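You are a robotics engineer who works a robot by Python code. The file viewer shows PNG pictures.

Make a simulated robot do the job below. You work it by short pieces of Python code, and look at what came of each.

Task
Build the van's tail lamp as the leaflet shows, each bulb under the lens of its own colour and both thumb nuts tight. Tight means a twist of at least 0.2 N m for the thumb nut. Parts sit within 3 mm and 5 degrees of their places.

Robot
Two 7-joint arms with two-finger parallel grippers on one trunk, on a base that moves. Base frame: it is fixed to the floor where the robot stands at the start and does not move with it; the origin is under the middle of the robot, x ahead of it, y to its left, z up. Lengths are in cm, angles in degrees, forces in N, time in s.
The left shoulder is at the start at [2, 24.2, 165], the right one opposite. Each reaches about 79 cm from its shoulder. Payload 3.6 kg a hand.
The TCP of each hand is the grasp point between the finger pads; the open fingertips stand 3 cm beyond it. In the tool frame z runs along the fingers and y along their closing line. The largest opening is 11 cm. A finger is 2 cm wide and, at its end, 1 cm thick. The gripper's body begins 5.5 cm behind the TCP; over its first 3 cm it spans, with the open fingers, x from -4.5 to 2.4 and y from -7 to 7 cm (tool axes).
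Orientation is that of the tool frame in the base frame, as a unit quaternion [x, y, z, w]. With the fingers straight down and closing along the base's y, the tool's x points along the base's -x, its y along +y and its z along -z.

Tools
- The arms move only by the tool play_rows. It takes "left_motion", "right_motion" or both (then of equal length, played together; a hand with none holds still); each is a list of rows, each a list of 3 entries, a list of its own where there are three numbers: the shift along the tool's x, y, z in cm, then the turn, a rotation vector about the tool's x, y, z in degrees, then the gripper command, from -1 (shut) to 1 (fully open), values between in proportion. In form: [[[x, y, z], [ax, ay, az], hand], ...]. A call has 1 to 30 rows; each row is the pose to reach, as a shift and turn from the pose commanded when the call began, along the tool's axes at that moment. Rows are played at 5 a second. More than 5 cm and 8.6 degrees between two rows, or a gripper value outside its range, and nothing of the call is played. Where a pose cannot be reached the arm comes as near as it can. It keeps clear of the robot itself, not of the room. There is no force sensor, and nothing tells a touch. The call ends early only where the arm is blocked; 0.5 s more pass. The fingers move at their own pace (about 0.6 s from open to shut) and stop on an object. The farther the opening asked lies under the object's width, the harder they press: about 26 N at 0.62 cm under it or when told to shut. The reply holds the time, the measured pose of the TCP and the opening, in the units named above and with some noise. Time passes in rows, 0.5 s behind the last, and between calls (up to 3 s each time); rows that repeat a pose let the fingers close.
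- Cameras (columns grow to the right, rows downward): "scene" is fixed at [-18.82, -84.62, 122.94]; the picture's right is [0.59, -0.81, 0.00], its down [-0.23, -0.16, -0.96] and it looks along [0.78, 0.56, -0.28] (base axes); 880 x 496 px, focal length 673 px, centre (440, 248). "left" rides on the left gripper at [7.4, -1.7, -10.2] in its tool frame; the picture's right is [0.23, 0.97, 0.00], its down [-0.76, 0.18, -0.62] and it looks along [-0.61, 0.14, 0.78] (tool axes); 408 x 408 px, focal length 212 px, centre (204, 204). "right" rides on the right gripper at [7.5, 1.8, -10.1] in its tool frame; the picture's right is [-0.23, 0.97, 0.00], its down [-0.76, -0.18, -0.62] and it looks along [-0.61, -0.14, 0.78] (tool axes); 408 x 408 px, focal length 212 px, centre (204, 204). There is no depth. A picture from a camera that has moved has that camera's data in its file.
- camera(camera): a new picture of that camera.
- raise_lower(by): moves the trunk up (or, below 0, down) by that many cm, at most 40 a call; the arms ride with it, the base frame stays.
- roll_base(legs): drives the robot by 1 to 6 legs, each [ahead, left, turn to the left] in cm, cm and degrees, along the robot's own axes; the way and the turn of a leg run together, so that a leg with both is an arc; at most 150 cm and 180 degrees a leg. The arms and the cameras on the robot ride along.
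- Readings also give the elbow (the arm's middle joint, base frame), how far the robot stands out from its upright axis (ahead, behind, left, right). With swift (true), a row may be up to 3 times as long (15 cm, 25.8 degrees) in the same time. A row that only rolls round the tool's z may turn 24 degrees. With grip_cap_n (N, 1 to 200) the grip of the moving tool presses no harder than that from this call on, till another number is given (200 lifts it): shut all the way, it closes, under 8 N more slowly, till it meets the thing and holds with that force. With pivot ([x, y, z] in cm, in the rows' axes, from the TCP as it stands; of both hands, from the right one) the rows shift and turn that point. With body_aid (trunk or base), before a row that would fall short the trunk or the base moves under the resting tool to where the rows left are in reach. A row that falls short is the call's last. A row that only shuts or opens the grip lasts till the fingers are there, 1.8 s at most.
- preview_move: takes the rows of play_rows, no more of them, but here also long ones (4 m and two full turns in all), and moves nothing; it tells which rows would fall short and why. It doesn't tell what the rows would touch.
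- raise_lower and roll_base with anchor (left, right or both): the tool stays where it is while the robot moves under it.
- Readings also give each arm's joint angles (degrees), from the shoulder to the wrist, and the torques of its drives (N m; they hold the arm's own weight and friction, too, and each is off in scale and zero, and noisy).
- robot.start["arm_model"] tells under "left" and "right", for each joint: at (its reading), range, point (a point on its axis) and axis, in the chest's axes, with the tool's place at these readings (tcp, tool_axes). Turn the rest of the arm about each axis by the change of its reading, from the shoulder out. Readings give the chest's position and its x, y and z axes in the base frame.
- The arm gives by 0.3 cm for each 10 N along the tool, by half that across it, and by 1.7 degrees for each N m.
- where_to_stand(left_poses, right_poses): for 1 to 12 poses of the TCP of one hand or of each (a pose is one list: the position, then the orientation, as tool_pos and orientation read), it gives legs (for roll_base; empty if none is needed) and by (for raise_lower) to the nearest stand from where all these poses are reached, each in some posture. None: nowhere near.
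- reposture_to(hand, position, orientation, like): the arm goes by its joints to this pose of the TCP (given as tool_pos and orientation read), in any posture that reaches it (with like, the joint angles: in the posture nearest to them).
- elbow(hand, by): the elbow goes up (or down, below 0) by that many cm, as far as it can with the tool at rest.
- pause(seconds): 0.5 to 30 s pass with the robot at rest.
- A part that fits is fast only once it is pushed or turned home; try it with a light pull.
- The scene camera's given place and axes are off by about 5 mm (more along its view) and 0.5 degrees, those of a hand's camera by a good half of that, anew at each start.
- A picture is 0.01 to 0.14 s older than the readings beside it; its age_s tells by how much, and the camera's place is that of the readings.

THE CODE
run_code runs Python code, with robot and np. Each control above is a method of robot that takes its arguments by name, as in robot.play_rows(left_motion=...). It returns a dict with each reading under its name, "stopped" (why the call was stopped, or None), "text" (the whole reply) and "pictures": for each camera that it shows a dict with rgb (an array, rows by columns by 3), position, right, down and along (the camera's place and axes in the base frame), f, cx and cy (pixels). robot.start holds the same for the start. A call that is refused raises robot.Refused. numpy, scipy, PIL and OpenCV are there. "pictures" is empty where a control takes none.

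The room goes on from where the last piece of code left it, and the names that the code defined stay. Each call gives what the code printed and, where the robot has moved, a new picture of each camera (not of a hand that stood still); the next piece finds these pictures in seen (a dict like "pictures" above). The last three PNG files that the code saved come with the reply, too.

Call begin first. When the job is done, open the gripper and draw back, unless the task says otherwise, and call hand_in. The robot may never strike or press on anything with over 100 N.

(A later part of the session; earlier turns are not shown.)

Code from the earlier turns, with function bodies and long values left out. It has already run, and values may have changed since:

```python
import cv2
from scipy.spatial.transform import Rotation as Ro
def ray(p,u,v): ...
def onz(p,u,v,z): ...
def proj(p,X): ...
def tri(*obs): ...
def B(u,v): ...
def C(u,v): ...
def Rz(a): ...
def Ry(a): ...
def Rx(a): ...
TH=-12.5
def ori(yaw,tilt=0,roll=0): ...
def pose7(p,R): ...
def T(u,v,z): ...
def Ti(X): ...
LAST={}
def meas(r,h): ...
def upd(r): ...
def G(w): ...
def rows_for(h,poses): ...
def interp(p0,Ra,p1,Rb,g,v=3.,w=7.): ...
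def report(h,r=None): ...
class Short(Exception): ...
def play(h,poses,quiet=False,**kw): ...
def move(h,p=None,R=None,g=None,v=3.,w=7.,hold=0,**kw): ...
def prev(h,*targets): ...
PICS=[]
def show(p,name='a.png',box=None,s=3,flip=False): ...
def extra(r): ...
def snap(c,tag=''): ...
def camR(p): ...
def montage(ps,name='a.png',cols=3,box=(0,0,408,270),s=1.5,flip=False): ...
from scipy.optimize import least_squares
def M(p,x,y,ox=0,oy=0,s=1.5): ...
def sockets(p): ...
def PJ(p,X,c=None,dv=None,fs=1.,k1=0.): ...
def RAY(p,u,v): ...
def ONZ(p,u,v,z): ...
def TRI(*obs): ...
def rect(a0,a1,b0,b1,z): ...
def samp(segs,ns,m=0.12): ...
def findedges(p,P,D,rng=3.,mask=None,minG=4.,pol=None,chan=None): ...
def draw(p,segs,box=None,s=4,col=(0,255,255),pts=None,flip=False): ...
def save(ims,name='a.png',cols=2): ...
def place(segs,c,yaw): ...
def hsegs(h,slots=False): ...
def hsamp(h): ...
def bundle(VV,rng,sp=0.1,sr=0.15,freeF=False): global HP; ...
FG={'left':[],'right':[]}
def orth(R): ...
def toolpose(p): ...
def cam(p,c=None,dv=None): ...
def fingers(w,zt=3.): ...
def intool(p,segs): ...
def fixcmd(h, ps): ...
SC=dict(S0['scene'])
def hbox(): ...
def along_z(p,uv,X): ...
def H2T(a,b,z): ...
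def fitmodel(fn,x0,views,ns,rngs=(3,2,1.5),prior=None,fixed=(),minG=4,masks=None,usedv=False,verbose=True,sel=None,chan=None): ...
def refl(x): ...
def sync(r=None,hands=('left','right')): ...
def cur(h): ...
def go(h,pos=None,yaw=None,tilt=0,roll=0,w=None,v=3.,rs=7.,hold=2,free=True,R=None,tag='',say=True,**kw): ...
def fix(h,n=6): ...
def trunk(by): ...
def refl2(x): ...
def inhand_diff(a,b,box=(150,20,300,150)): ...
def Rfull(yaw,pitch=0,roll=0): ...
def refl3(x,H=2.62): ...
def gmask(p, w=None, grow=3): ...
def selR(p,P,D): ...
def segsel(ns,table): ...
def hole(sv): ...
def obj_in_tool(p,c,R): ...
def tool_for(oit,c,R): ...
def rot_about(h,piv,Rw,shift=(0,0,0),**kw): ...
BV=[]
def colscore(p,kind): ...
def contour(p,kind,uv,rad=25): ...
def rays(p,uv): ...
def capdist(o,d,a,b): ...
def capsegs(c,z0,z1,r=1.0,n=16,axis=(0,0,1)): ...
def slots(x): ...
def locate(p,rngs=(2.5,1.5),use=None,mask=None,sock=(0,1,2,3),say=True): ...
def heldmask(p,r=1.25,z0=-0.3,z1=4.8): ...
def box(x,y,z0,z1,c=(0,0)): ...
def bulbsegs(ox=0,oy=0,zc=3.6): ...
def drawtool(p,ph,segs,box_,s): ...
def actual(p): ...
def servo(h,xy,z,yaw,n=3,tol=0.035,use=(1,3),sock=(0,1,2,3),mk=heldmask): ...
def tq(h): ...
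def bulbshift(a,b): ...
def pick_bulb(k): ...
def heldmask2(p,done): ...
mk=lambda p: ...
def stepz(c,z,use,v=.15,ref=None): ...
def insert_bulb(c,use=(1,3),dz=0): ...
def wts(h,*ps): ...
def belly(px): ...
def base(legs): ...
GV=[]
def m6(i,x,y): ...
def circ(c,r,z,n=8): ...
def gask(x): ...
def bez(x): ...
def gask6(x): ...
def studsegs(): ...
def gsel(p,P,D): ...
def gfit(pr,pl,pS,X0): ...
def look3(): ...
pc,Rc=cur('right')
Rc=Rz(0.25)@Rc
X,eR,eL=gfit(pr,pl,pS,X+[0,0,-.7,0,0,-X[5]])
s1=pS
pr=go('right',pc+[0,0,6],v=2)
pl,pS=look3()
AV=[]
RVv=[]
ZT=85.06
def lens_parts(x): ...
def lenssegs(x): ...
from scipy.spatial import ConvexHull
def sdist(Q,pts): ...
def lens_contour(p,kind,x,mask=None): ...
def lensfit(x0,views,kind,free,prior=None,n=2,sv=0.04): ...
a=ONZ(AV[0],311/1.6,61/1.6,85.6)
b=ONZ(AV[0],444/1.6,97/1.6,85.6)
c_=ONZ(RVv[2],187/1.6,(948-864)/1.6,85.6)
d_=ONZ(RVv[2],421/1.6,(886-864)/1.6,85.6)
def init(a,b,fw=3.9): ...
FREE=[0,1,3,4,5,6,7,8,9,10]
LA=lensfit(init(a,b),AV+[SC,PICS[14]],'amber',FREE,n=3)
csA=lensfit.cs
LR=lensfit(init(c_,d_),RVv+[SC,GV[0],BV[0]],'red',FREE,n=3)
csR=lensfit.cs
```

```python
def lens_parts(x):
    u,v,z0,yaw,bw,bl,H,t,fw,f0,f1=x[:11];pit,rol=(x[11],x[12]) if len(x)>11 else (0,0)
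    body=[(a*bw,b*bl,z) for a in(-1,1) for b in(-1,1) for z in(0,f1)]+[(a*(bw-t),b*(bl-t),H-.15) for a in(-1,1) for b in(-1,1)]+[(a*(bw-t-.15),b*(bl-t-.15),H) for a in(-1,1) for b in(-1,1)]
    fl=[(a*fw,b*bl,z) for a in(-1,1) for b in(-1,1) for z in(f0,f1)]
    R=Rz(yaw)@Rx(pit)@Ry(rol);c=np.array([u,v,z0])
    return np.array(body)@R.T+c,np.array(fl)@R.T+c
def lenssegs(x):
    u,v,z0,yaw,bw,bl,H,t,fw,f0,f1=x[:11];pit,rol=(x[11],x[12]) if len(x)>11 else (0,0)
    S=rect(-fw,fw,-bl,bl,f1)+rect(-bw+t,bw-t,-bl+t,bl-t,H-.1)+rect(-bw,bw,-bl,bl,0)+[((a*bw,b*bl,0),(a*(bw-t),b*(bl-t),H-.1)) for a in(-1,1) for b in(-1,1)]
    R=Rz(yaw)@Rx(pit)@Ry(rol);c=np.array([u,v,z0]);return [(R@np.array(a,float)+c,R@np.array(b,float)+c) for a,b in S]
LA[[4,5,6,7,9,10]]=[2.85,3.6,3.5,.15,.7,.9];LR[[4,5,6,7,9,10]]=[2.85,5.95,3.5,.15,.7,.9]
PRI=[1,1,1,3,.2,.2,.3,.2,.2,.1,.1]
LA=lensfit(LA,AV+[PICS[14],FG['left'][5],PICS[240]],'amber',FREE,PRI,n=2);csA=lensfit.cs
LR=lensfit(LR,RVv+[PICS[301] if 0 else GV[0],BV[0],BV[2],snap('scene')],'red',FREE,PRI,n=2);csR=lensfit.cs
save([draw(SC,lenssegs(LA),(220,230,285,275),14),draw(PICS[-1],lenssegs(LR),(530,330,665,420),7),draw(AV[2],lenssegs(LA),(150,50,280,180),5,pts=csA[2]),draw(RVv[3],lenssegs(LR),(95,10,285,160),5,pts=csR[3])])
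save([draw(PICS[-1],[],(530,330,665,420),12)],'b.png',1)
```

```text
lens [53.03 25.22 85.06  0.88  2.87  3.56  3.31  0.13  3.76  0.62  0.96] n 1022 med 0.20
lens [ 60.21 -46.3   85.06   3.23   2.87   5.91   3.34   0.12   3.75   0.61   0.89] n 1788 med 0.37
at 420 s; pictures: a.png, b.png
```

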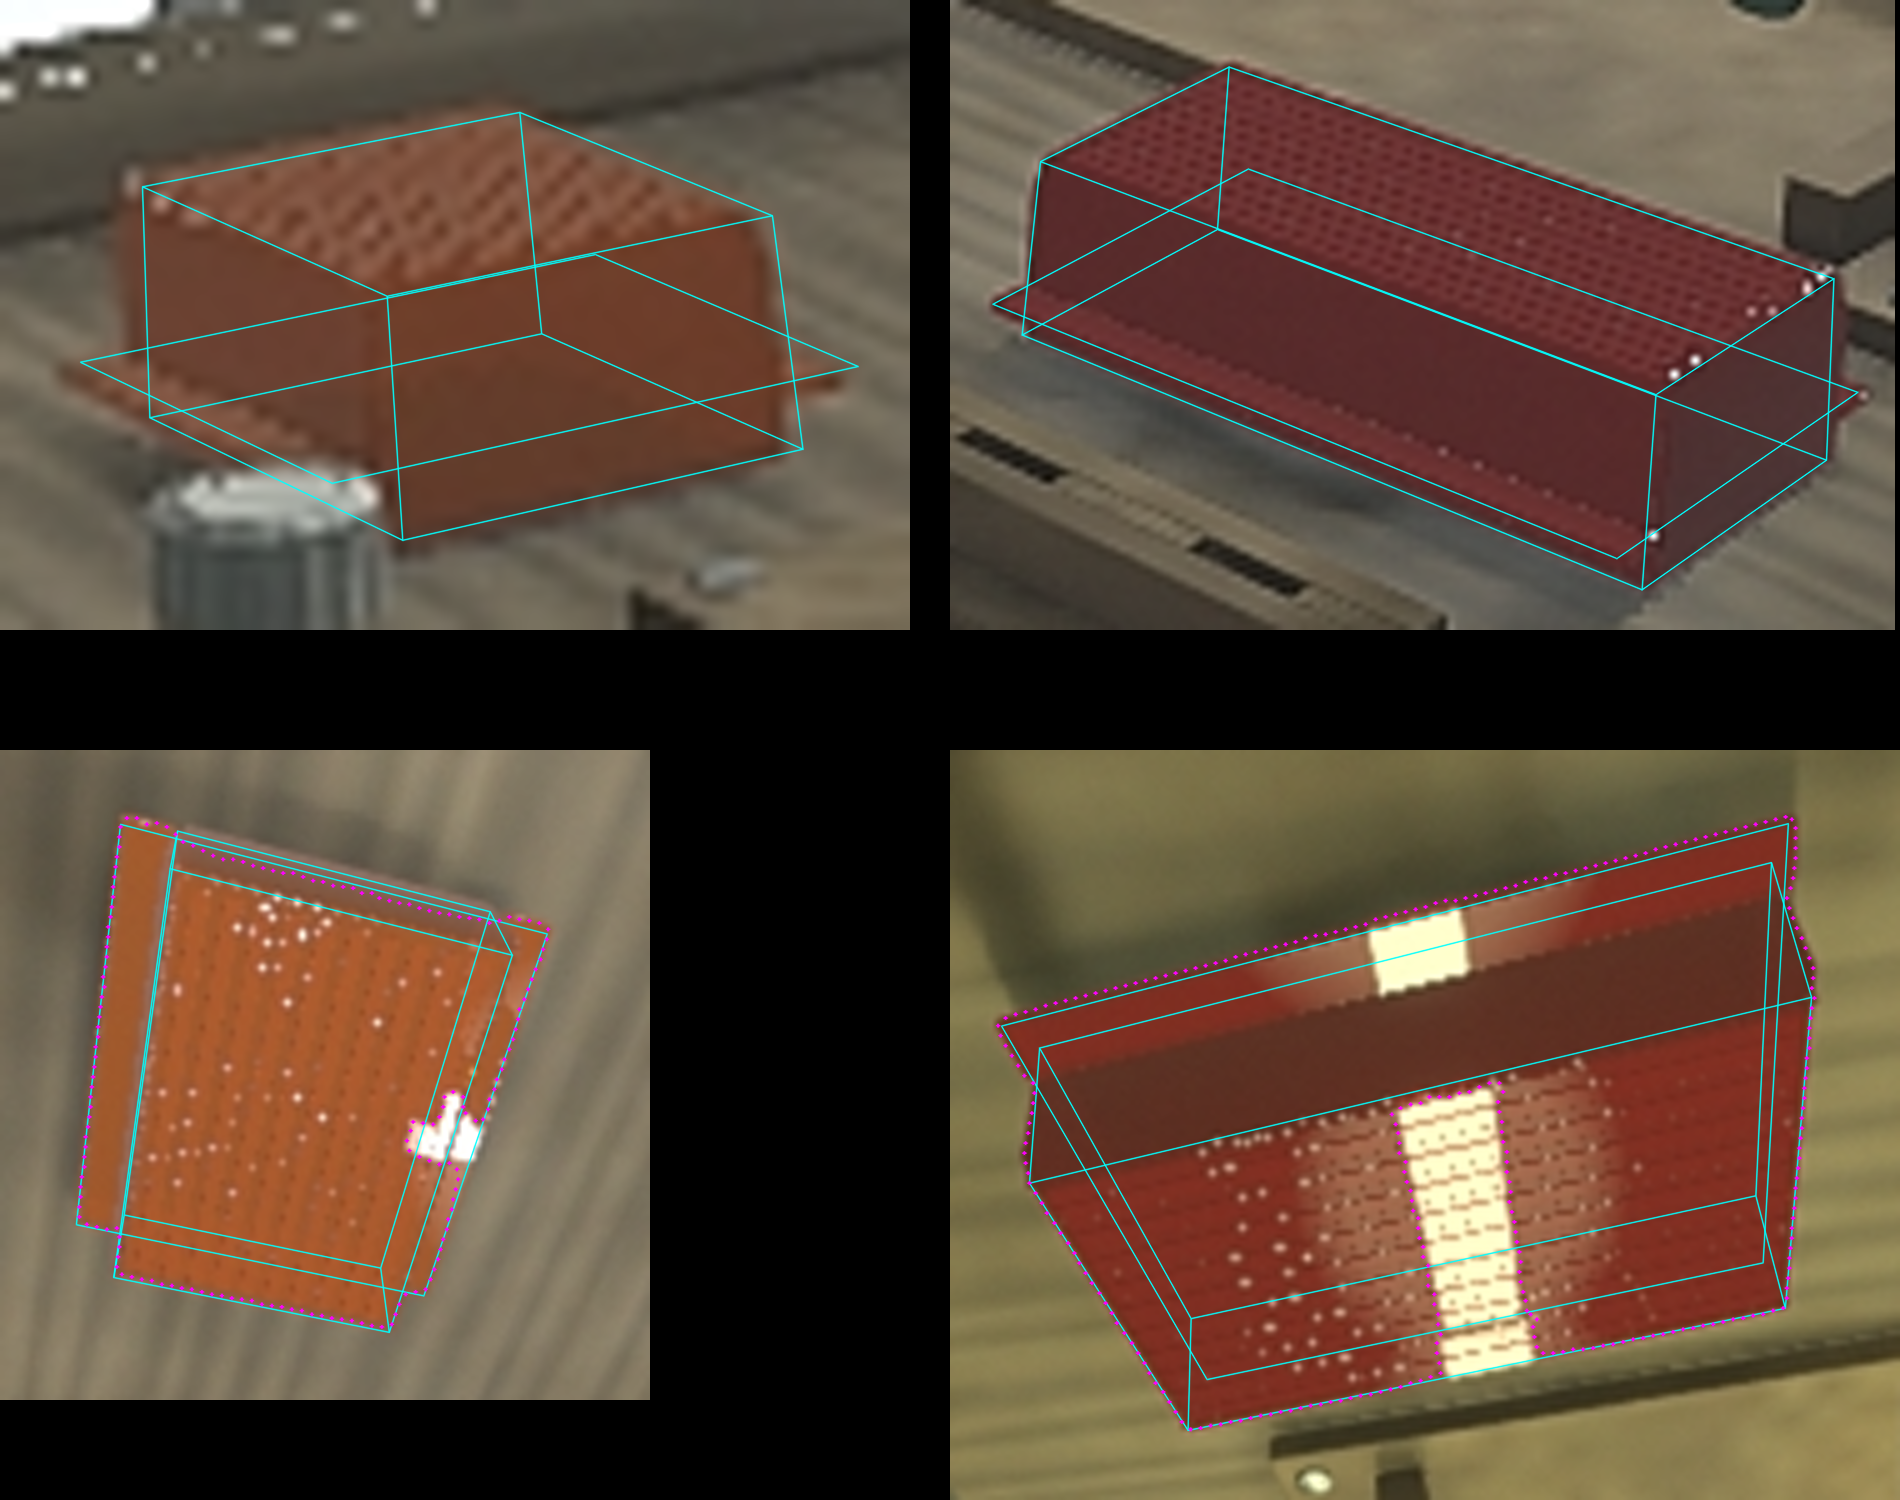

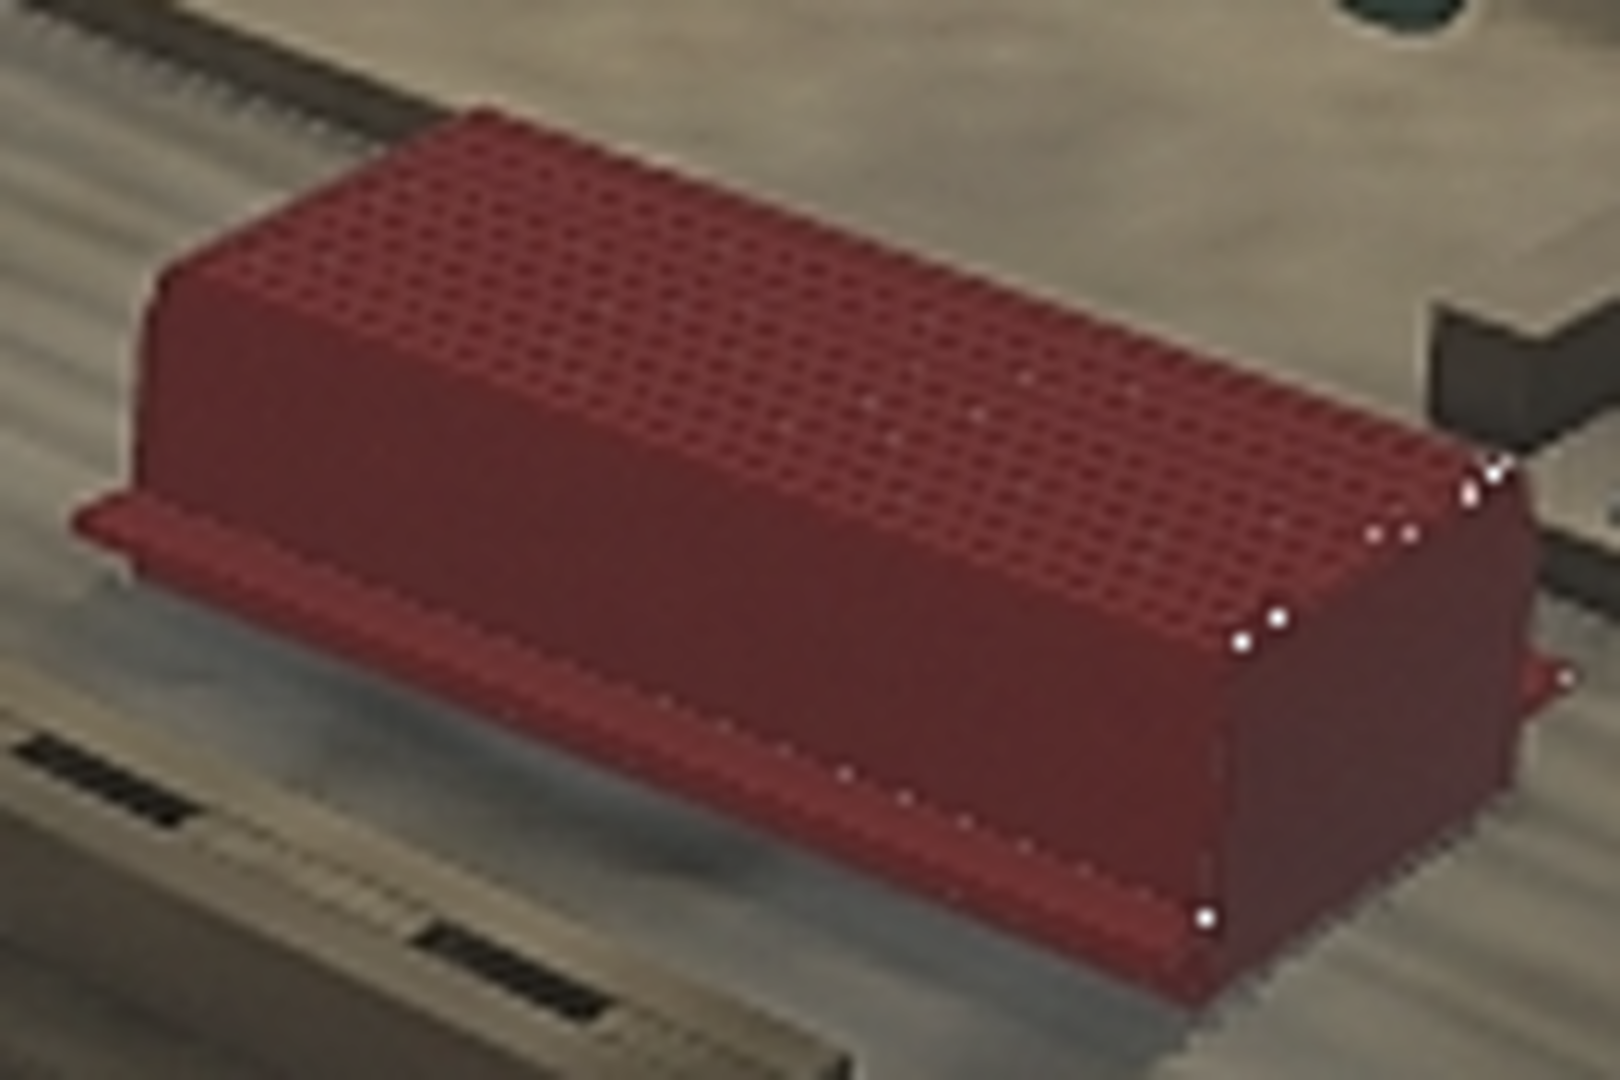

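```python
ps=[snap(c) for c in ('scene','left','right')]
print(len(PICS))
from PIL import Image
for n,p in zip(('scene','left','right'),ps):
    im=Image.fromarray(p['rgb']); im=im.resize((im.width*2,im.height*2),Image.LANCZOS); im.save(n+'.png')
```

```text
316
at 420 s; pictures: scene.png, left.png, right.png
```

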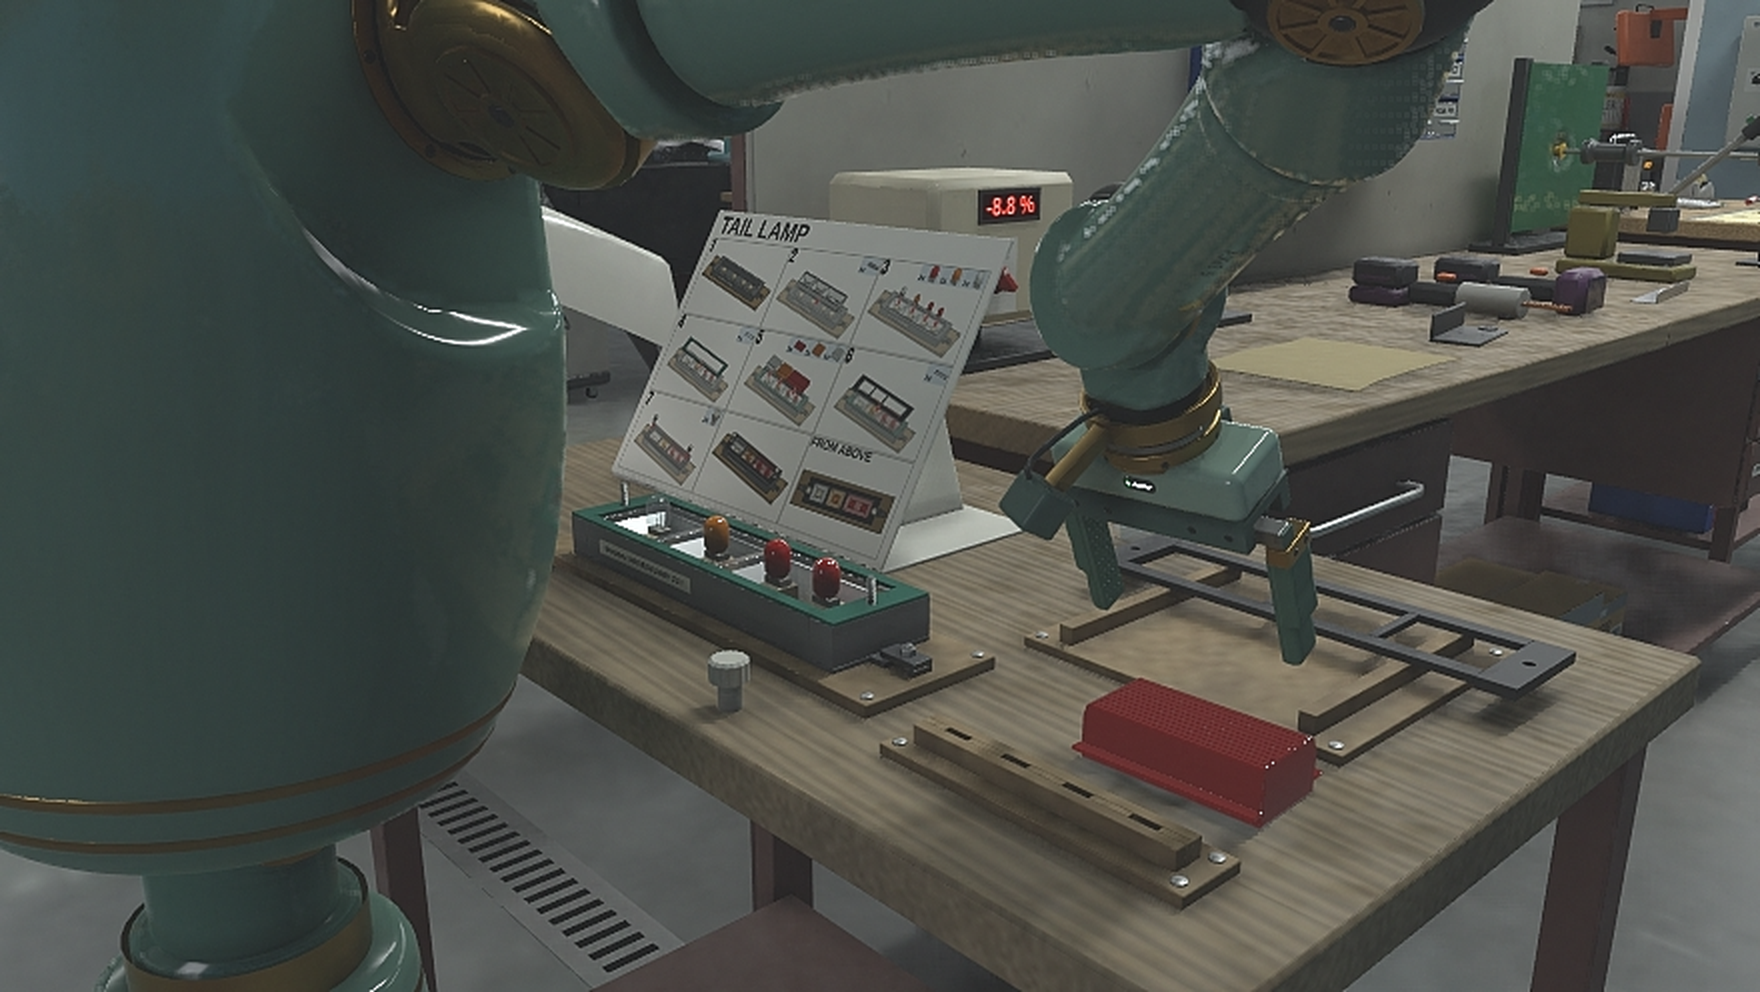

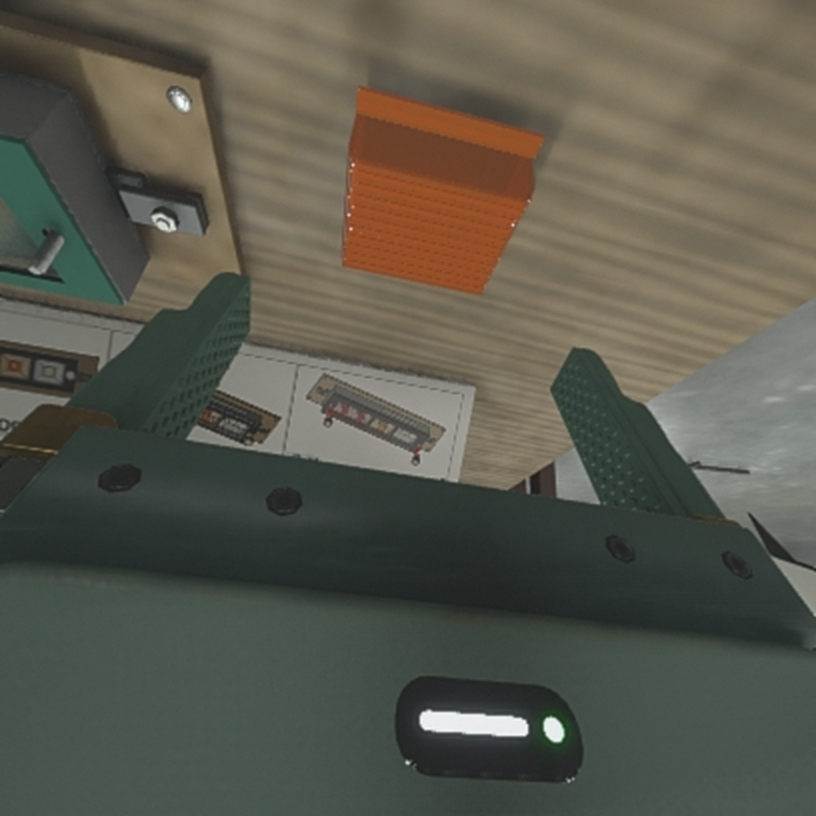

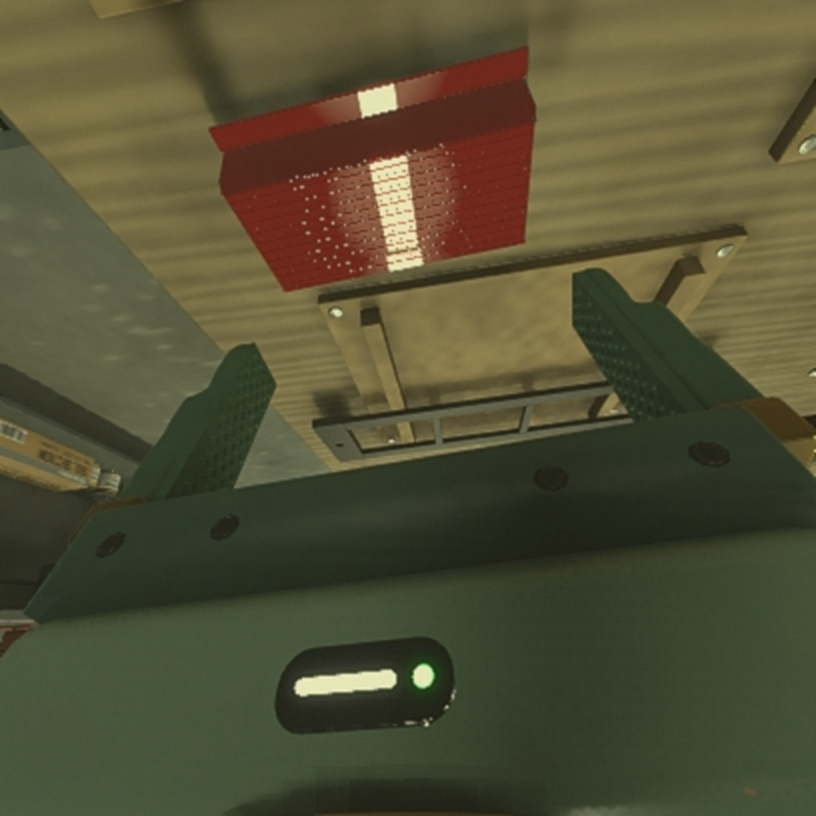

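```python
p=PICS[250];print(p['cam'],toolpose(p) if p['cam']!='scene' else None)
save(draw(p,[],box=(0,0,408,408) if p['cam']!='scene' else None,s=3),'a.png')
save(draw(SC,[],s=2),'b.png')
```

```text
right (array([ 82.05, -24.94, 102.91]), array([[-0.79, -0.57,  0.21],
       [-0.55,  0.82,  0.15],
       [-0.26, -0.  , -0.97]]))
at 420 s; pictures: a.png, b.png
```

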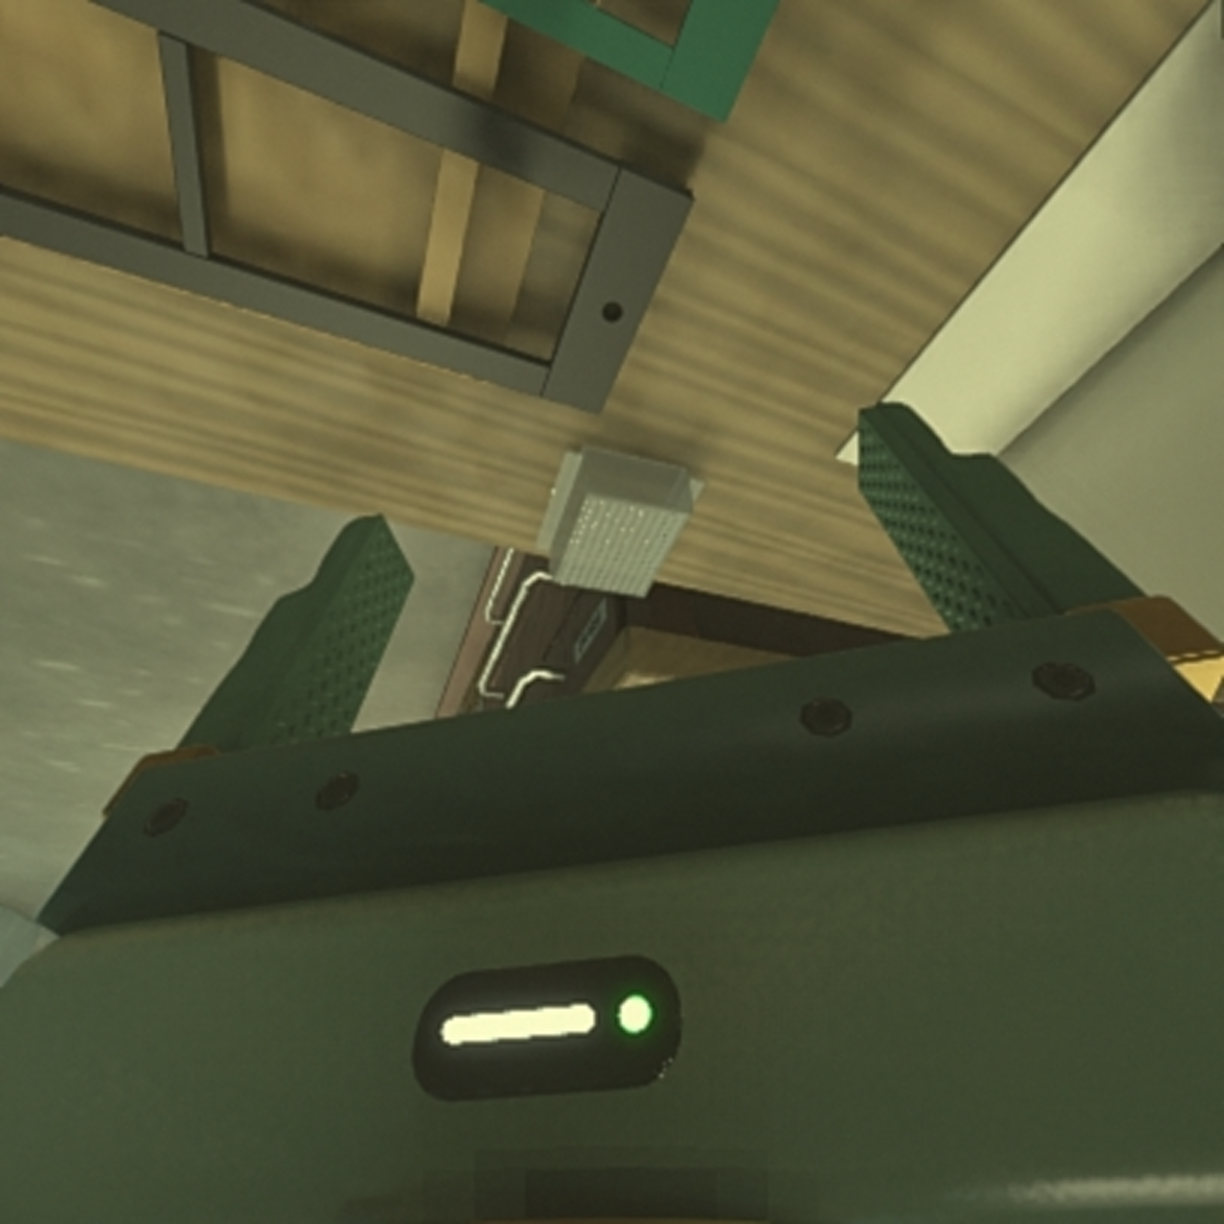

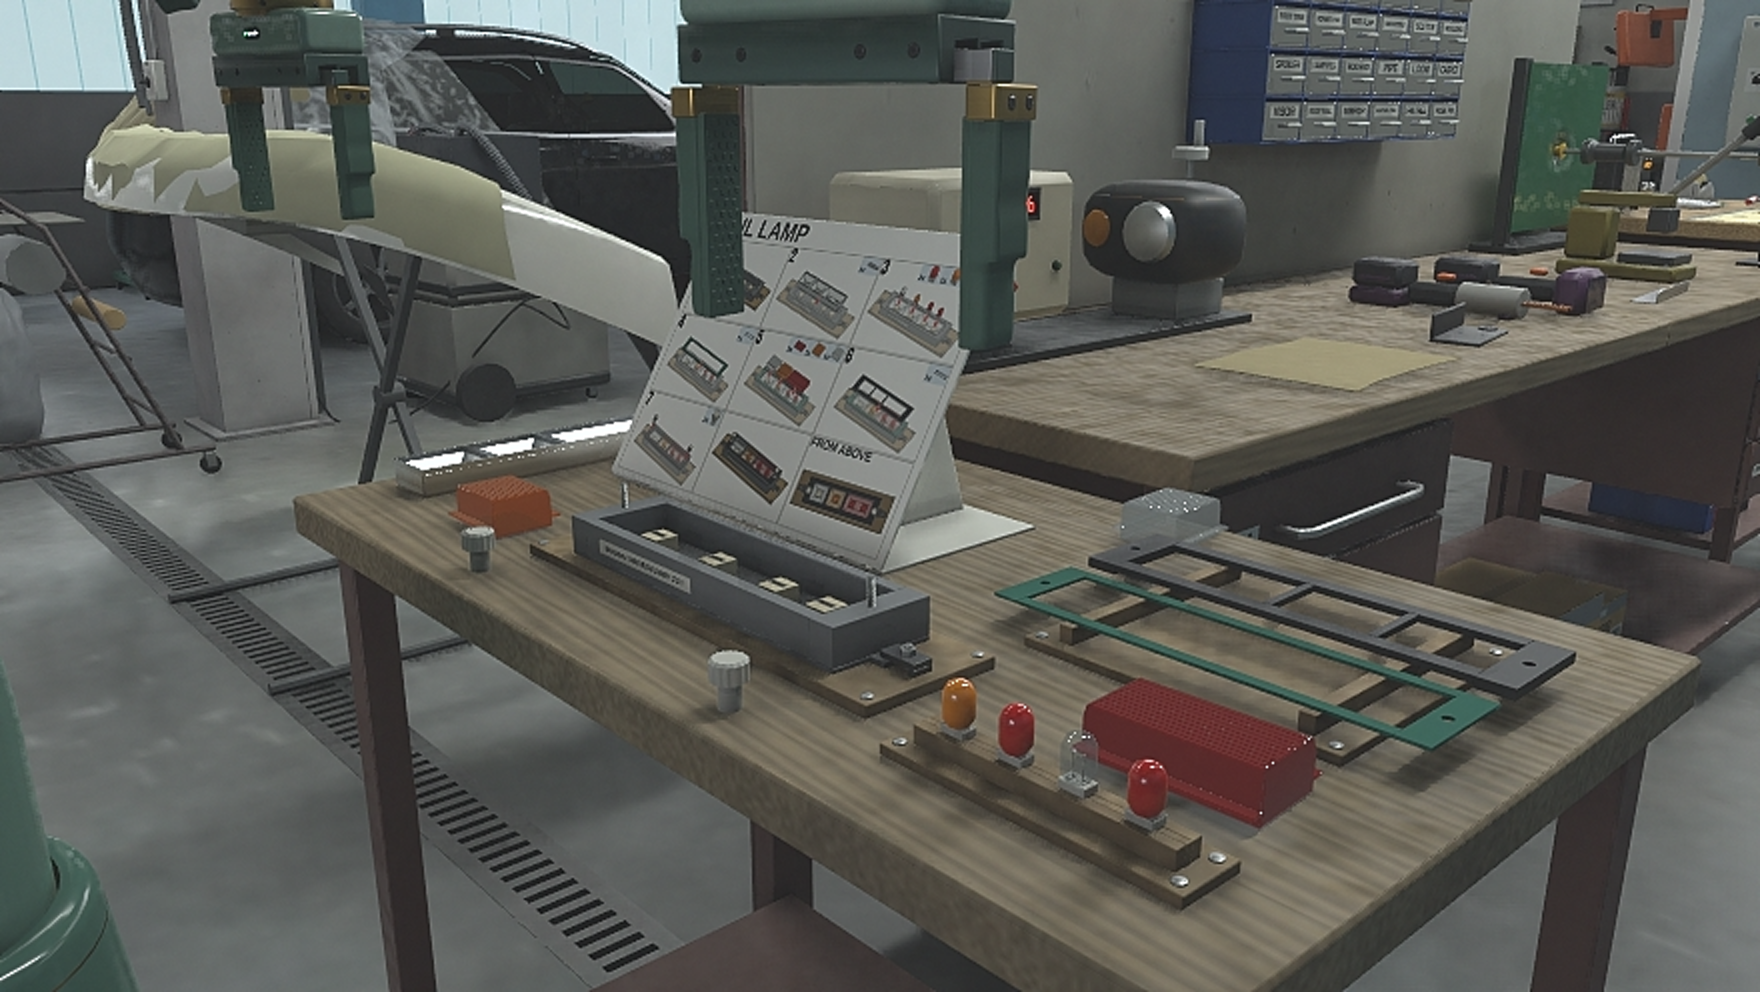

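```python
for h in('left','right'): print(h,LAST[h+'_joint angles'],Ti(LAST[h+'_elbow']),cur(h)[0])
print(robot.start['arm_model']['left'])
for y in(90,-90):
    print('left',y)
    prev('left',(T(53,25.2,97),ori(TH+y)),(T(53,25.2,89.2),ori(TH+y)),(T(53,25.2,99),ori(TH+y)),(T(56.6,-3.8,99),ori(TH+y)),(T(56.6,-3.8,93),ori(TH+y)))
    print('right',y)
    prev('right',(T(60.2,-46.3,97),ori(TH+y)),(T(60.2,-46.3,89.2),ori(TH+y)),(T(60.2,-46.3,99),ori(TH+y)),(T(56.6,-14.4,99),ori(TH+y)),(T(56.6,-14.4,93),ori(TH+y)))
```

```text
left [35.3, 64.8, -43.7, 125.5, 77.0, -87.4, 62.0] [ 17.39  39.57 113.46] [51. 25. 97.]
right [44.9, 100.6, -72.3, 137.0, 60.4, -58.1, 82.7] [ 35.53 -66.42 128.46] [ 59. -46.  97.]
{'at': [12.36, -5.15, -34.49, 86.18, 45.71, -123.31, 78.03], 'range': [[-66.0, 170.0], [-23.0, 147.0], [-147.0, 147.0], [2.0, 144.0], [-164.0, 164.0], [-164.0, 164.0], [-172.0, 172.0]], 'point': [[1.97, 17.4, 0.02], [1.97, 24.21, 0.02], [3.97, 23.36, -9.09], [10.94, 19.76, -29.67], [18.84, 14.36, -31.06], [34.64, 3.23, -27.91], [34.64, 3.23, -33.41]], 'axis': [[0.0, -1.0, 0.0002], [0.9768, 0.0, 0.2142], [-0.2133, 0.09, 0.9728], [-0.5689, -0.8209, -0.0488], [-0.8067, 0.5686, -0.161], [-0.8466, -0.1796, 0.5009], [0.0009, 0.0002, 1.0]], 'slides': [False, False, False, False, False, False, False], 'tcp': [34.62, 3.22, -46.91], 'tool_axes': [[-1.0, -0.0001, 0.0009], [-0.0001, 1.0, -0.0002], [-0.0009, -0.0002, -1.0]]}
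left 90
every row is in reach
right 90
every row is in reach
left -90
every row is in reach
right -90
right hand would fall short: row 4, 5 (row 4: joint 2, 7 at its end (1 is at the shoulder); short by 19.0 cm and 0.0 degrees; another posture of the arm reaches the last pose; with body_aid the robot looks for a place from which the rows are in reach)
at 420 s; pictures: scene
```

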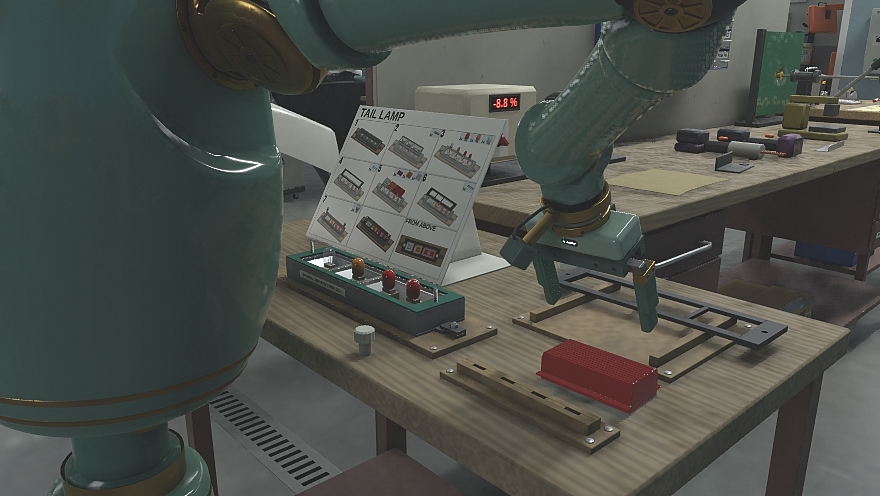

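```python
p1=go('right',(60.2,-46.3,97),93.2,0,w=8.0)
p2=go('right',(60.2,-46.3,93),93.2,0,w=8.0)
pS=snap('scene')
print(FREE,PRI)
save([draw(p1,lenssegs(LR),s=3),draw(p2,lenssegs(LR),s=3)],'a.png',1)
```

```text
right 316 at [ 60.26 -46.39  97.05] err [ 0.06 -0.09  0.05  0.04  0.16  0.15] w 7.98 q [43.4, 88.1, -56.0, 120.4, 106.2, -90.0, -18.6]
right 317 at [ 60.4  -46.28  92.93] err [ 0.2   0.02 -0.07 -0.04  0.22  0.05] w 7.98 q [39.8, 85.0, -58.5, 117.3, 99.3, -84.3, -20.4]
[0, 1, 3, 4, 5, 6, 7, 8, 9, 10] [1, 1, 1, 3, 0.2, 0.2, 0.3, 0.2, 0.2, 0.1, 0.1]
at 424 s; pictures: scene, right, a.png
```

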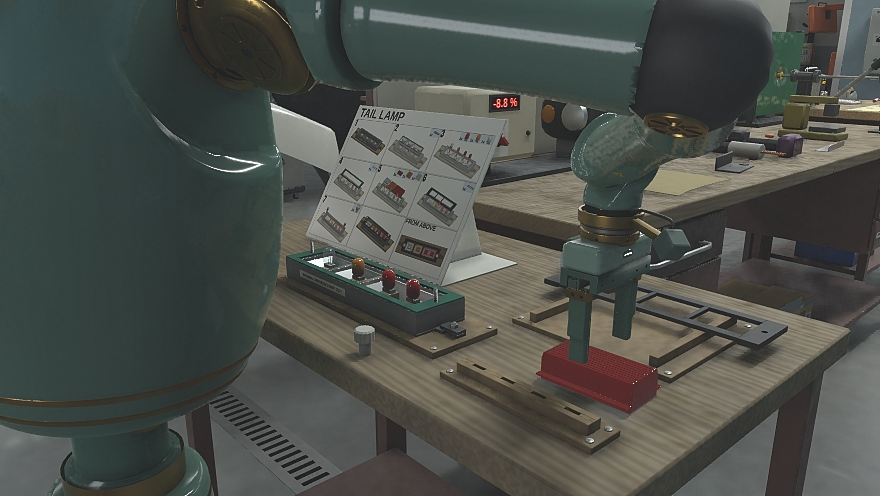

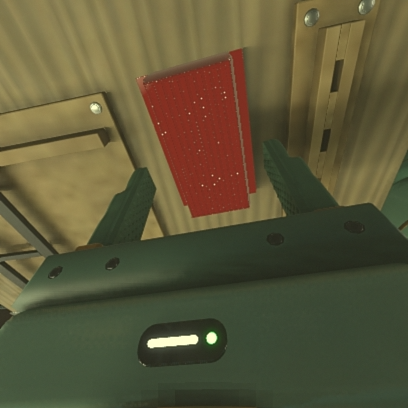

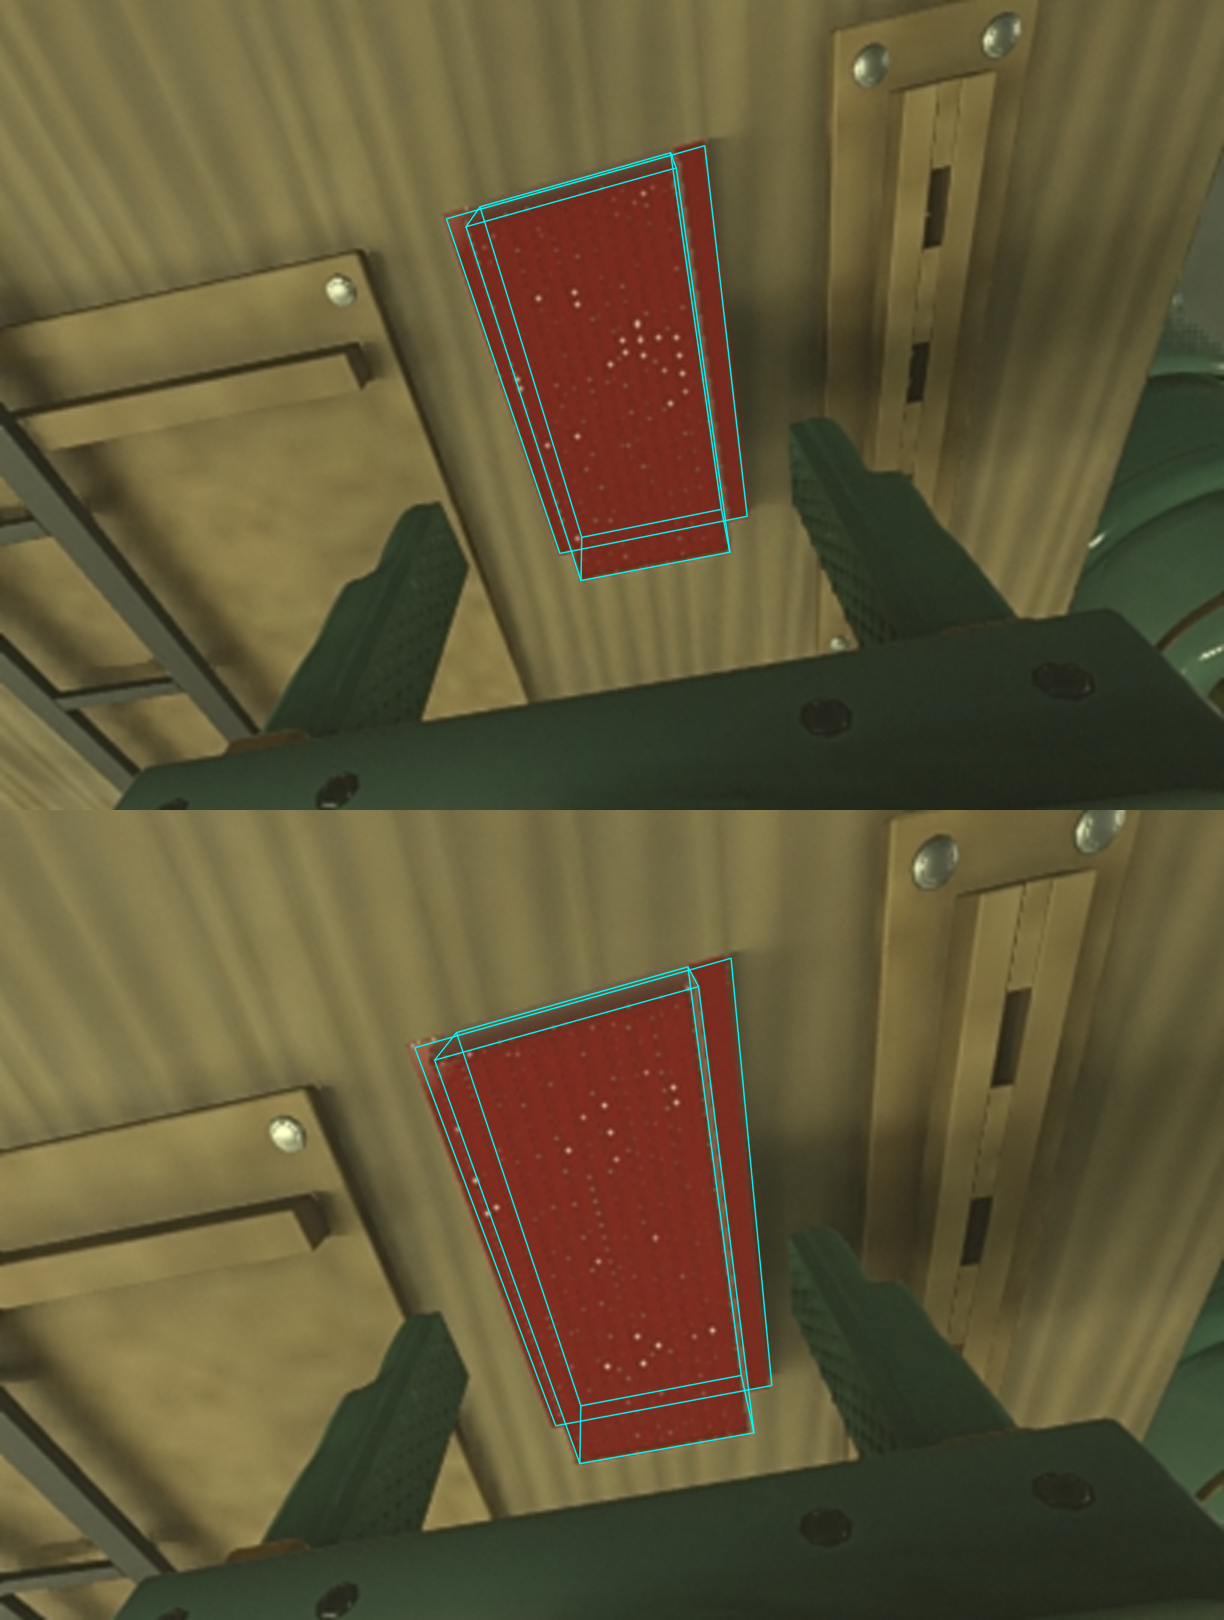

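```python
LR=lensfit(LR,[p1,p2,PICS[315],SC],'red',FREE,PRI)
fix('right',2)
p=go('right',(LR[0],LR[1],90.2),90+LR[3],0,w=7.4,v=1.5)
p=go('right',(LR[0],LR[1],89.25),90+LR[3],0,w=7.4,v=.5)
x=lensfit(LR,[p],'red',[0,1,3],PRI)
print(obj_in_tool(p,x[:3],Rz(x[3])))
save([draw(p,lenssegs(x),s=3)],'a.png',1)
```

```text
lens [ 60.25 -46.29  85.06   3.25   2.85   5.91   3.36   0.13   3.76   0.63   0.95] n 954 med 0.27
fix right [ 0.13 -0.03 -0.01 -0.    0.19  0.1 ]
right 319 at [ 60.23 -46.25  90.23] err [-0.02  0.04  0.03 -0.2  -0.03 -0.04] w 7.44 q [37.4, 82.8, -60.0, 115.1, 94.4, -80.7, -21.1]
right 320 at [ 60.12 -46.26  89.21] err [-0.13  0.03 -0.04 -0.28 -0.11 -0.09] w 7.44 q [36.6, 81.9, -60.5, 114.1, 93.0, -79.5, -21.5]
lens [ 60.17 -45.83  85.06   3.21   2.85   5.91   3.36   0.13   3.76   0.63   0.95] n 182 med 0.44
(array([-0.45, -0.07,  4.15]), array([[-0.  , -1.  ,  0.01],
       [-1.  ,  0.  , -0.  ],
       [ 0.  , -0.01, -1.  ]]))
at 426 s; pictures: scene, right, a.png
```

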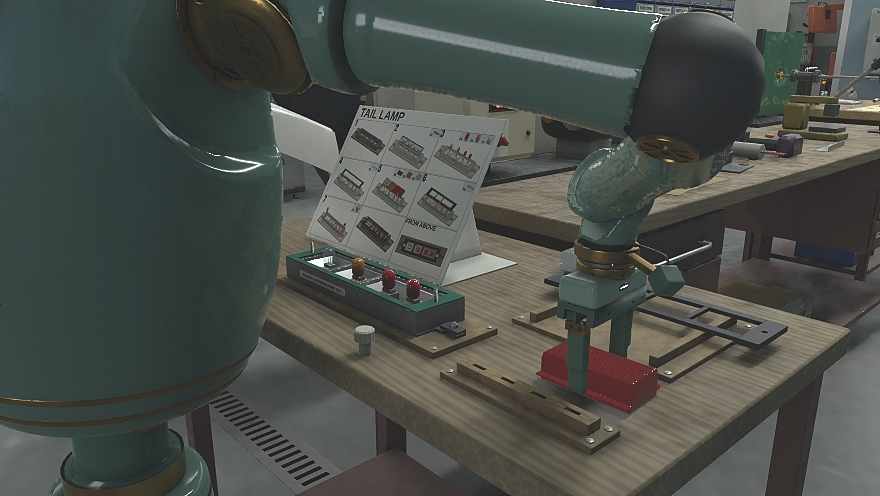

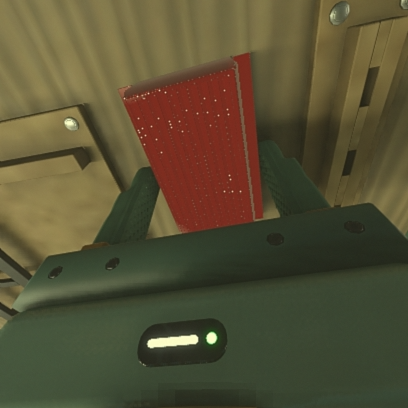

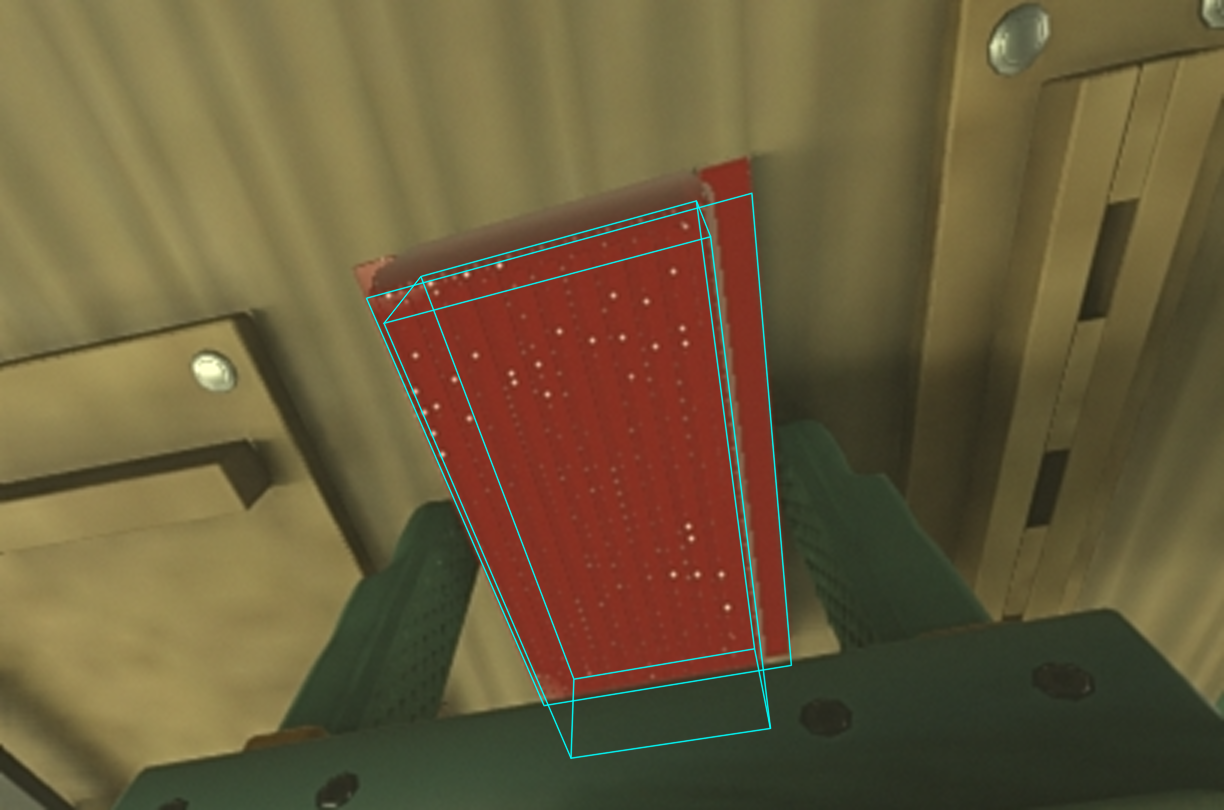

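```python
pa=p
p=go('right',w=6.3,hold=1)
p=go('right',w=0,hold=4,free=False,grip_cap_n=16)
pg=p;print(tq('right'))
p=go('right',(LR[0],LR[1],89.9),v=.3,free=False)
p=go('right',(LR[0],LR[1],93),v=1,free=False);pu=p
OIT=obj_in_tool(pg,LR[:3],Rz(LR[3]));print(OIT)
def heldx(p,oit,x0):
    t,R=toolpose(p);t=t+p.get('dv',np.zeros(6))[:3];c=t+R@oit[0];Rw=R@oit[1]
    e=Ro.from_matrix(Rw).as_euler('ZXY',degrees=True)
    x=np.r_[np.array(x0[:11],float),e[1],e[2]];x[:3]=c;x[3]=e[0];return x
save([draw(pg,lenssegs(LR),s=3),draw(pu,lenssegs(heldx(pu,OIT,LR)),s=3)],'a.png',1)
```

```text
right 321 at [ 60.15 -46.26  89.2 ] err [-0.1   0.03 -0.05 -0.29 -0.06 -0.08] w 6.34 q [36.6, 81.8, -60.5, 114.0, 93.0, -79.6, -21.5]
right 322 at [ 60.08 -46.27  89.22] err [-0.17  0.02 -0.03 -0.16 -0.18 -0.05] w 5.82 q [36.4, 82.0, -60.5, 114.2, 92.9, -79.2, -21.6]
[ 6.86  9.08  8.45  2.35 -0.02 -0.01 -0.01]
right 323 at [ 60.23 -46.29  89.87] err [-0.02 -0.   -0.03  0.08 -0.16  0.01] w 5.82 q [36.9, 82.6, -60.0, 114.8, 93.9, -79.8, -21.5]
right 324 at [ 60.11 -46.35  92.93] err [-0.14 -0.06 -0.07  0.03 -0.24  0.04] w 5.82 q [39.0, 85.5, -58.1, 118.0, 98.6, -83.6, -20.2]
(array([ 0.02, -0.16,  4.16]), array([[-0., -1.,  0.],
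       [-1.,  0., -0.],
       [ 0., -0., -1.]]))
at 431 s; pictures: scene, right, a.png
```

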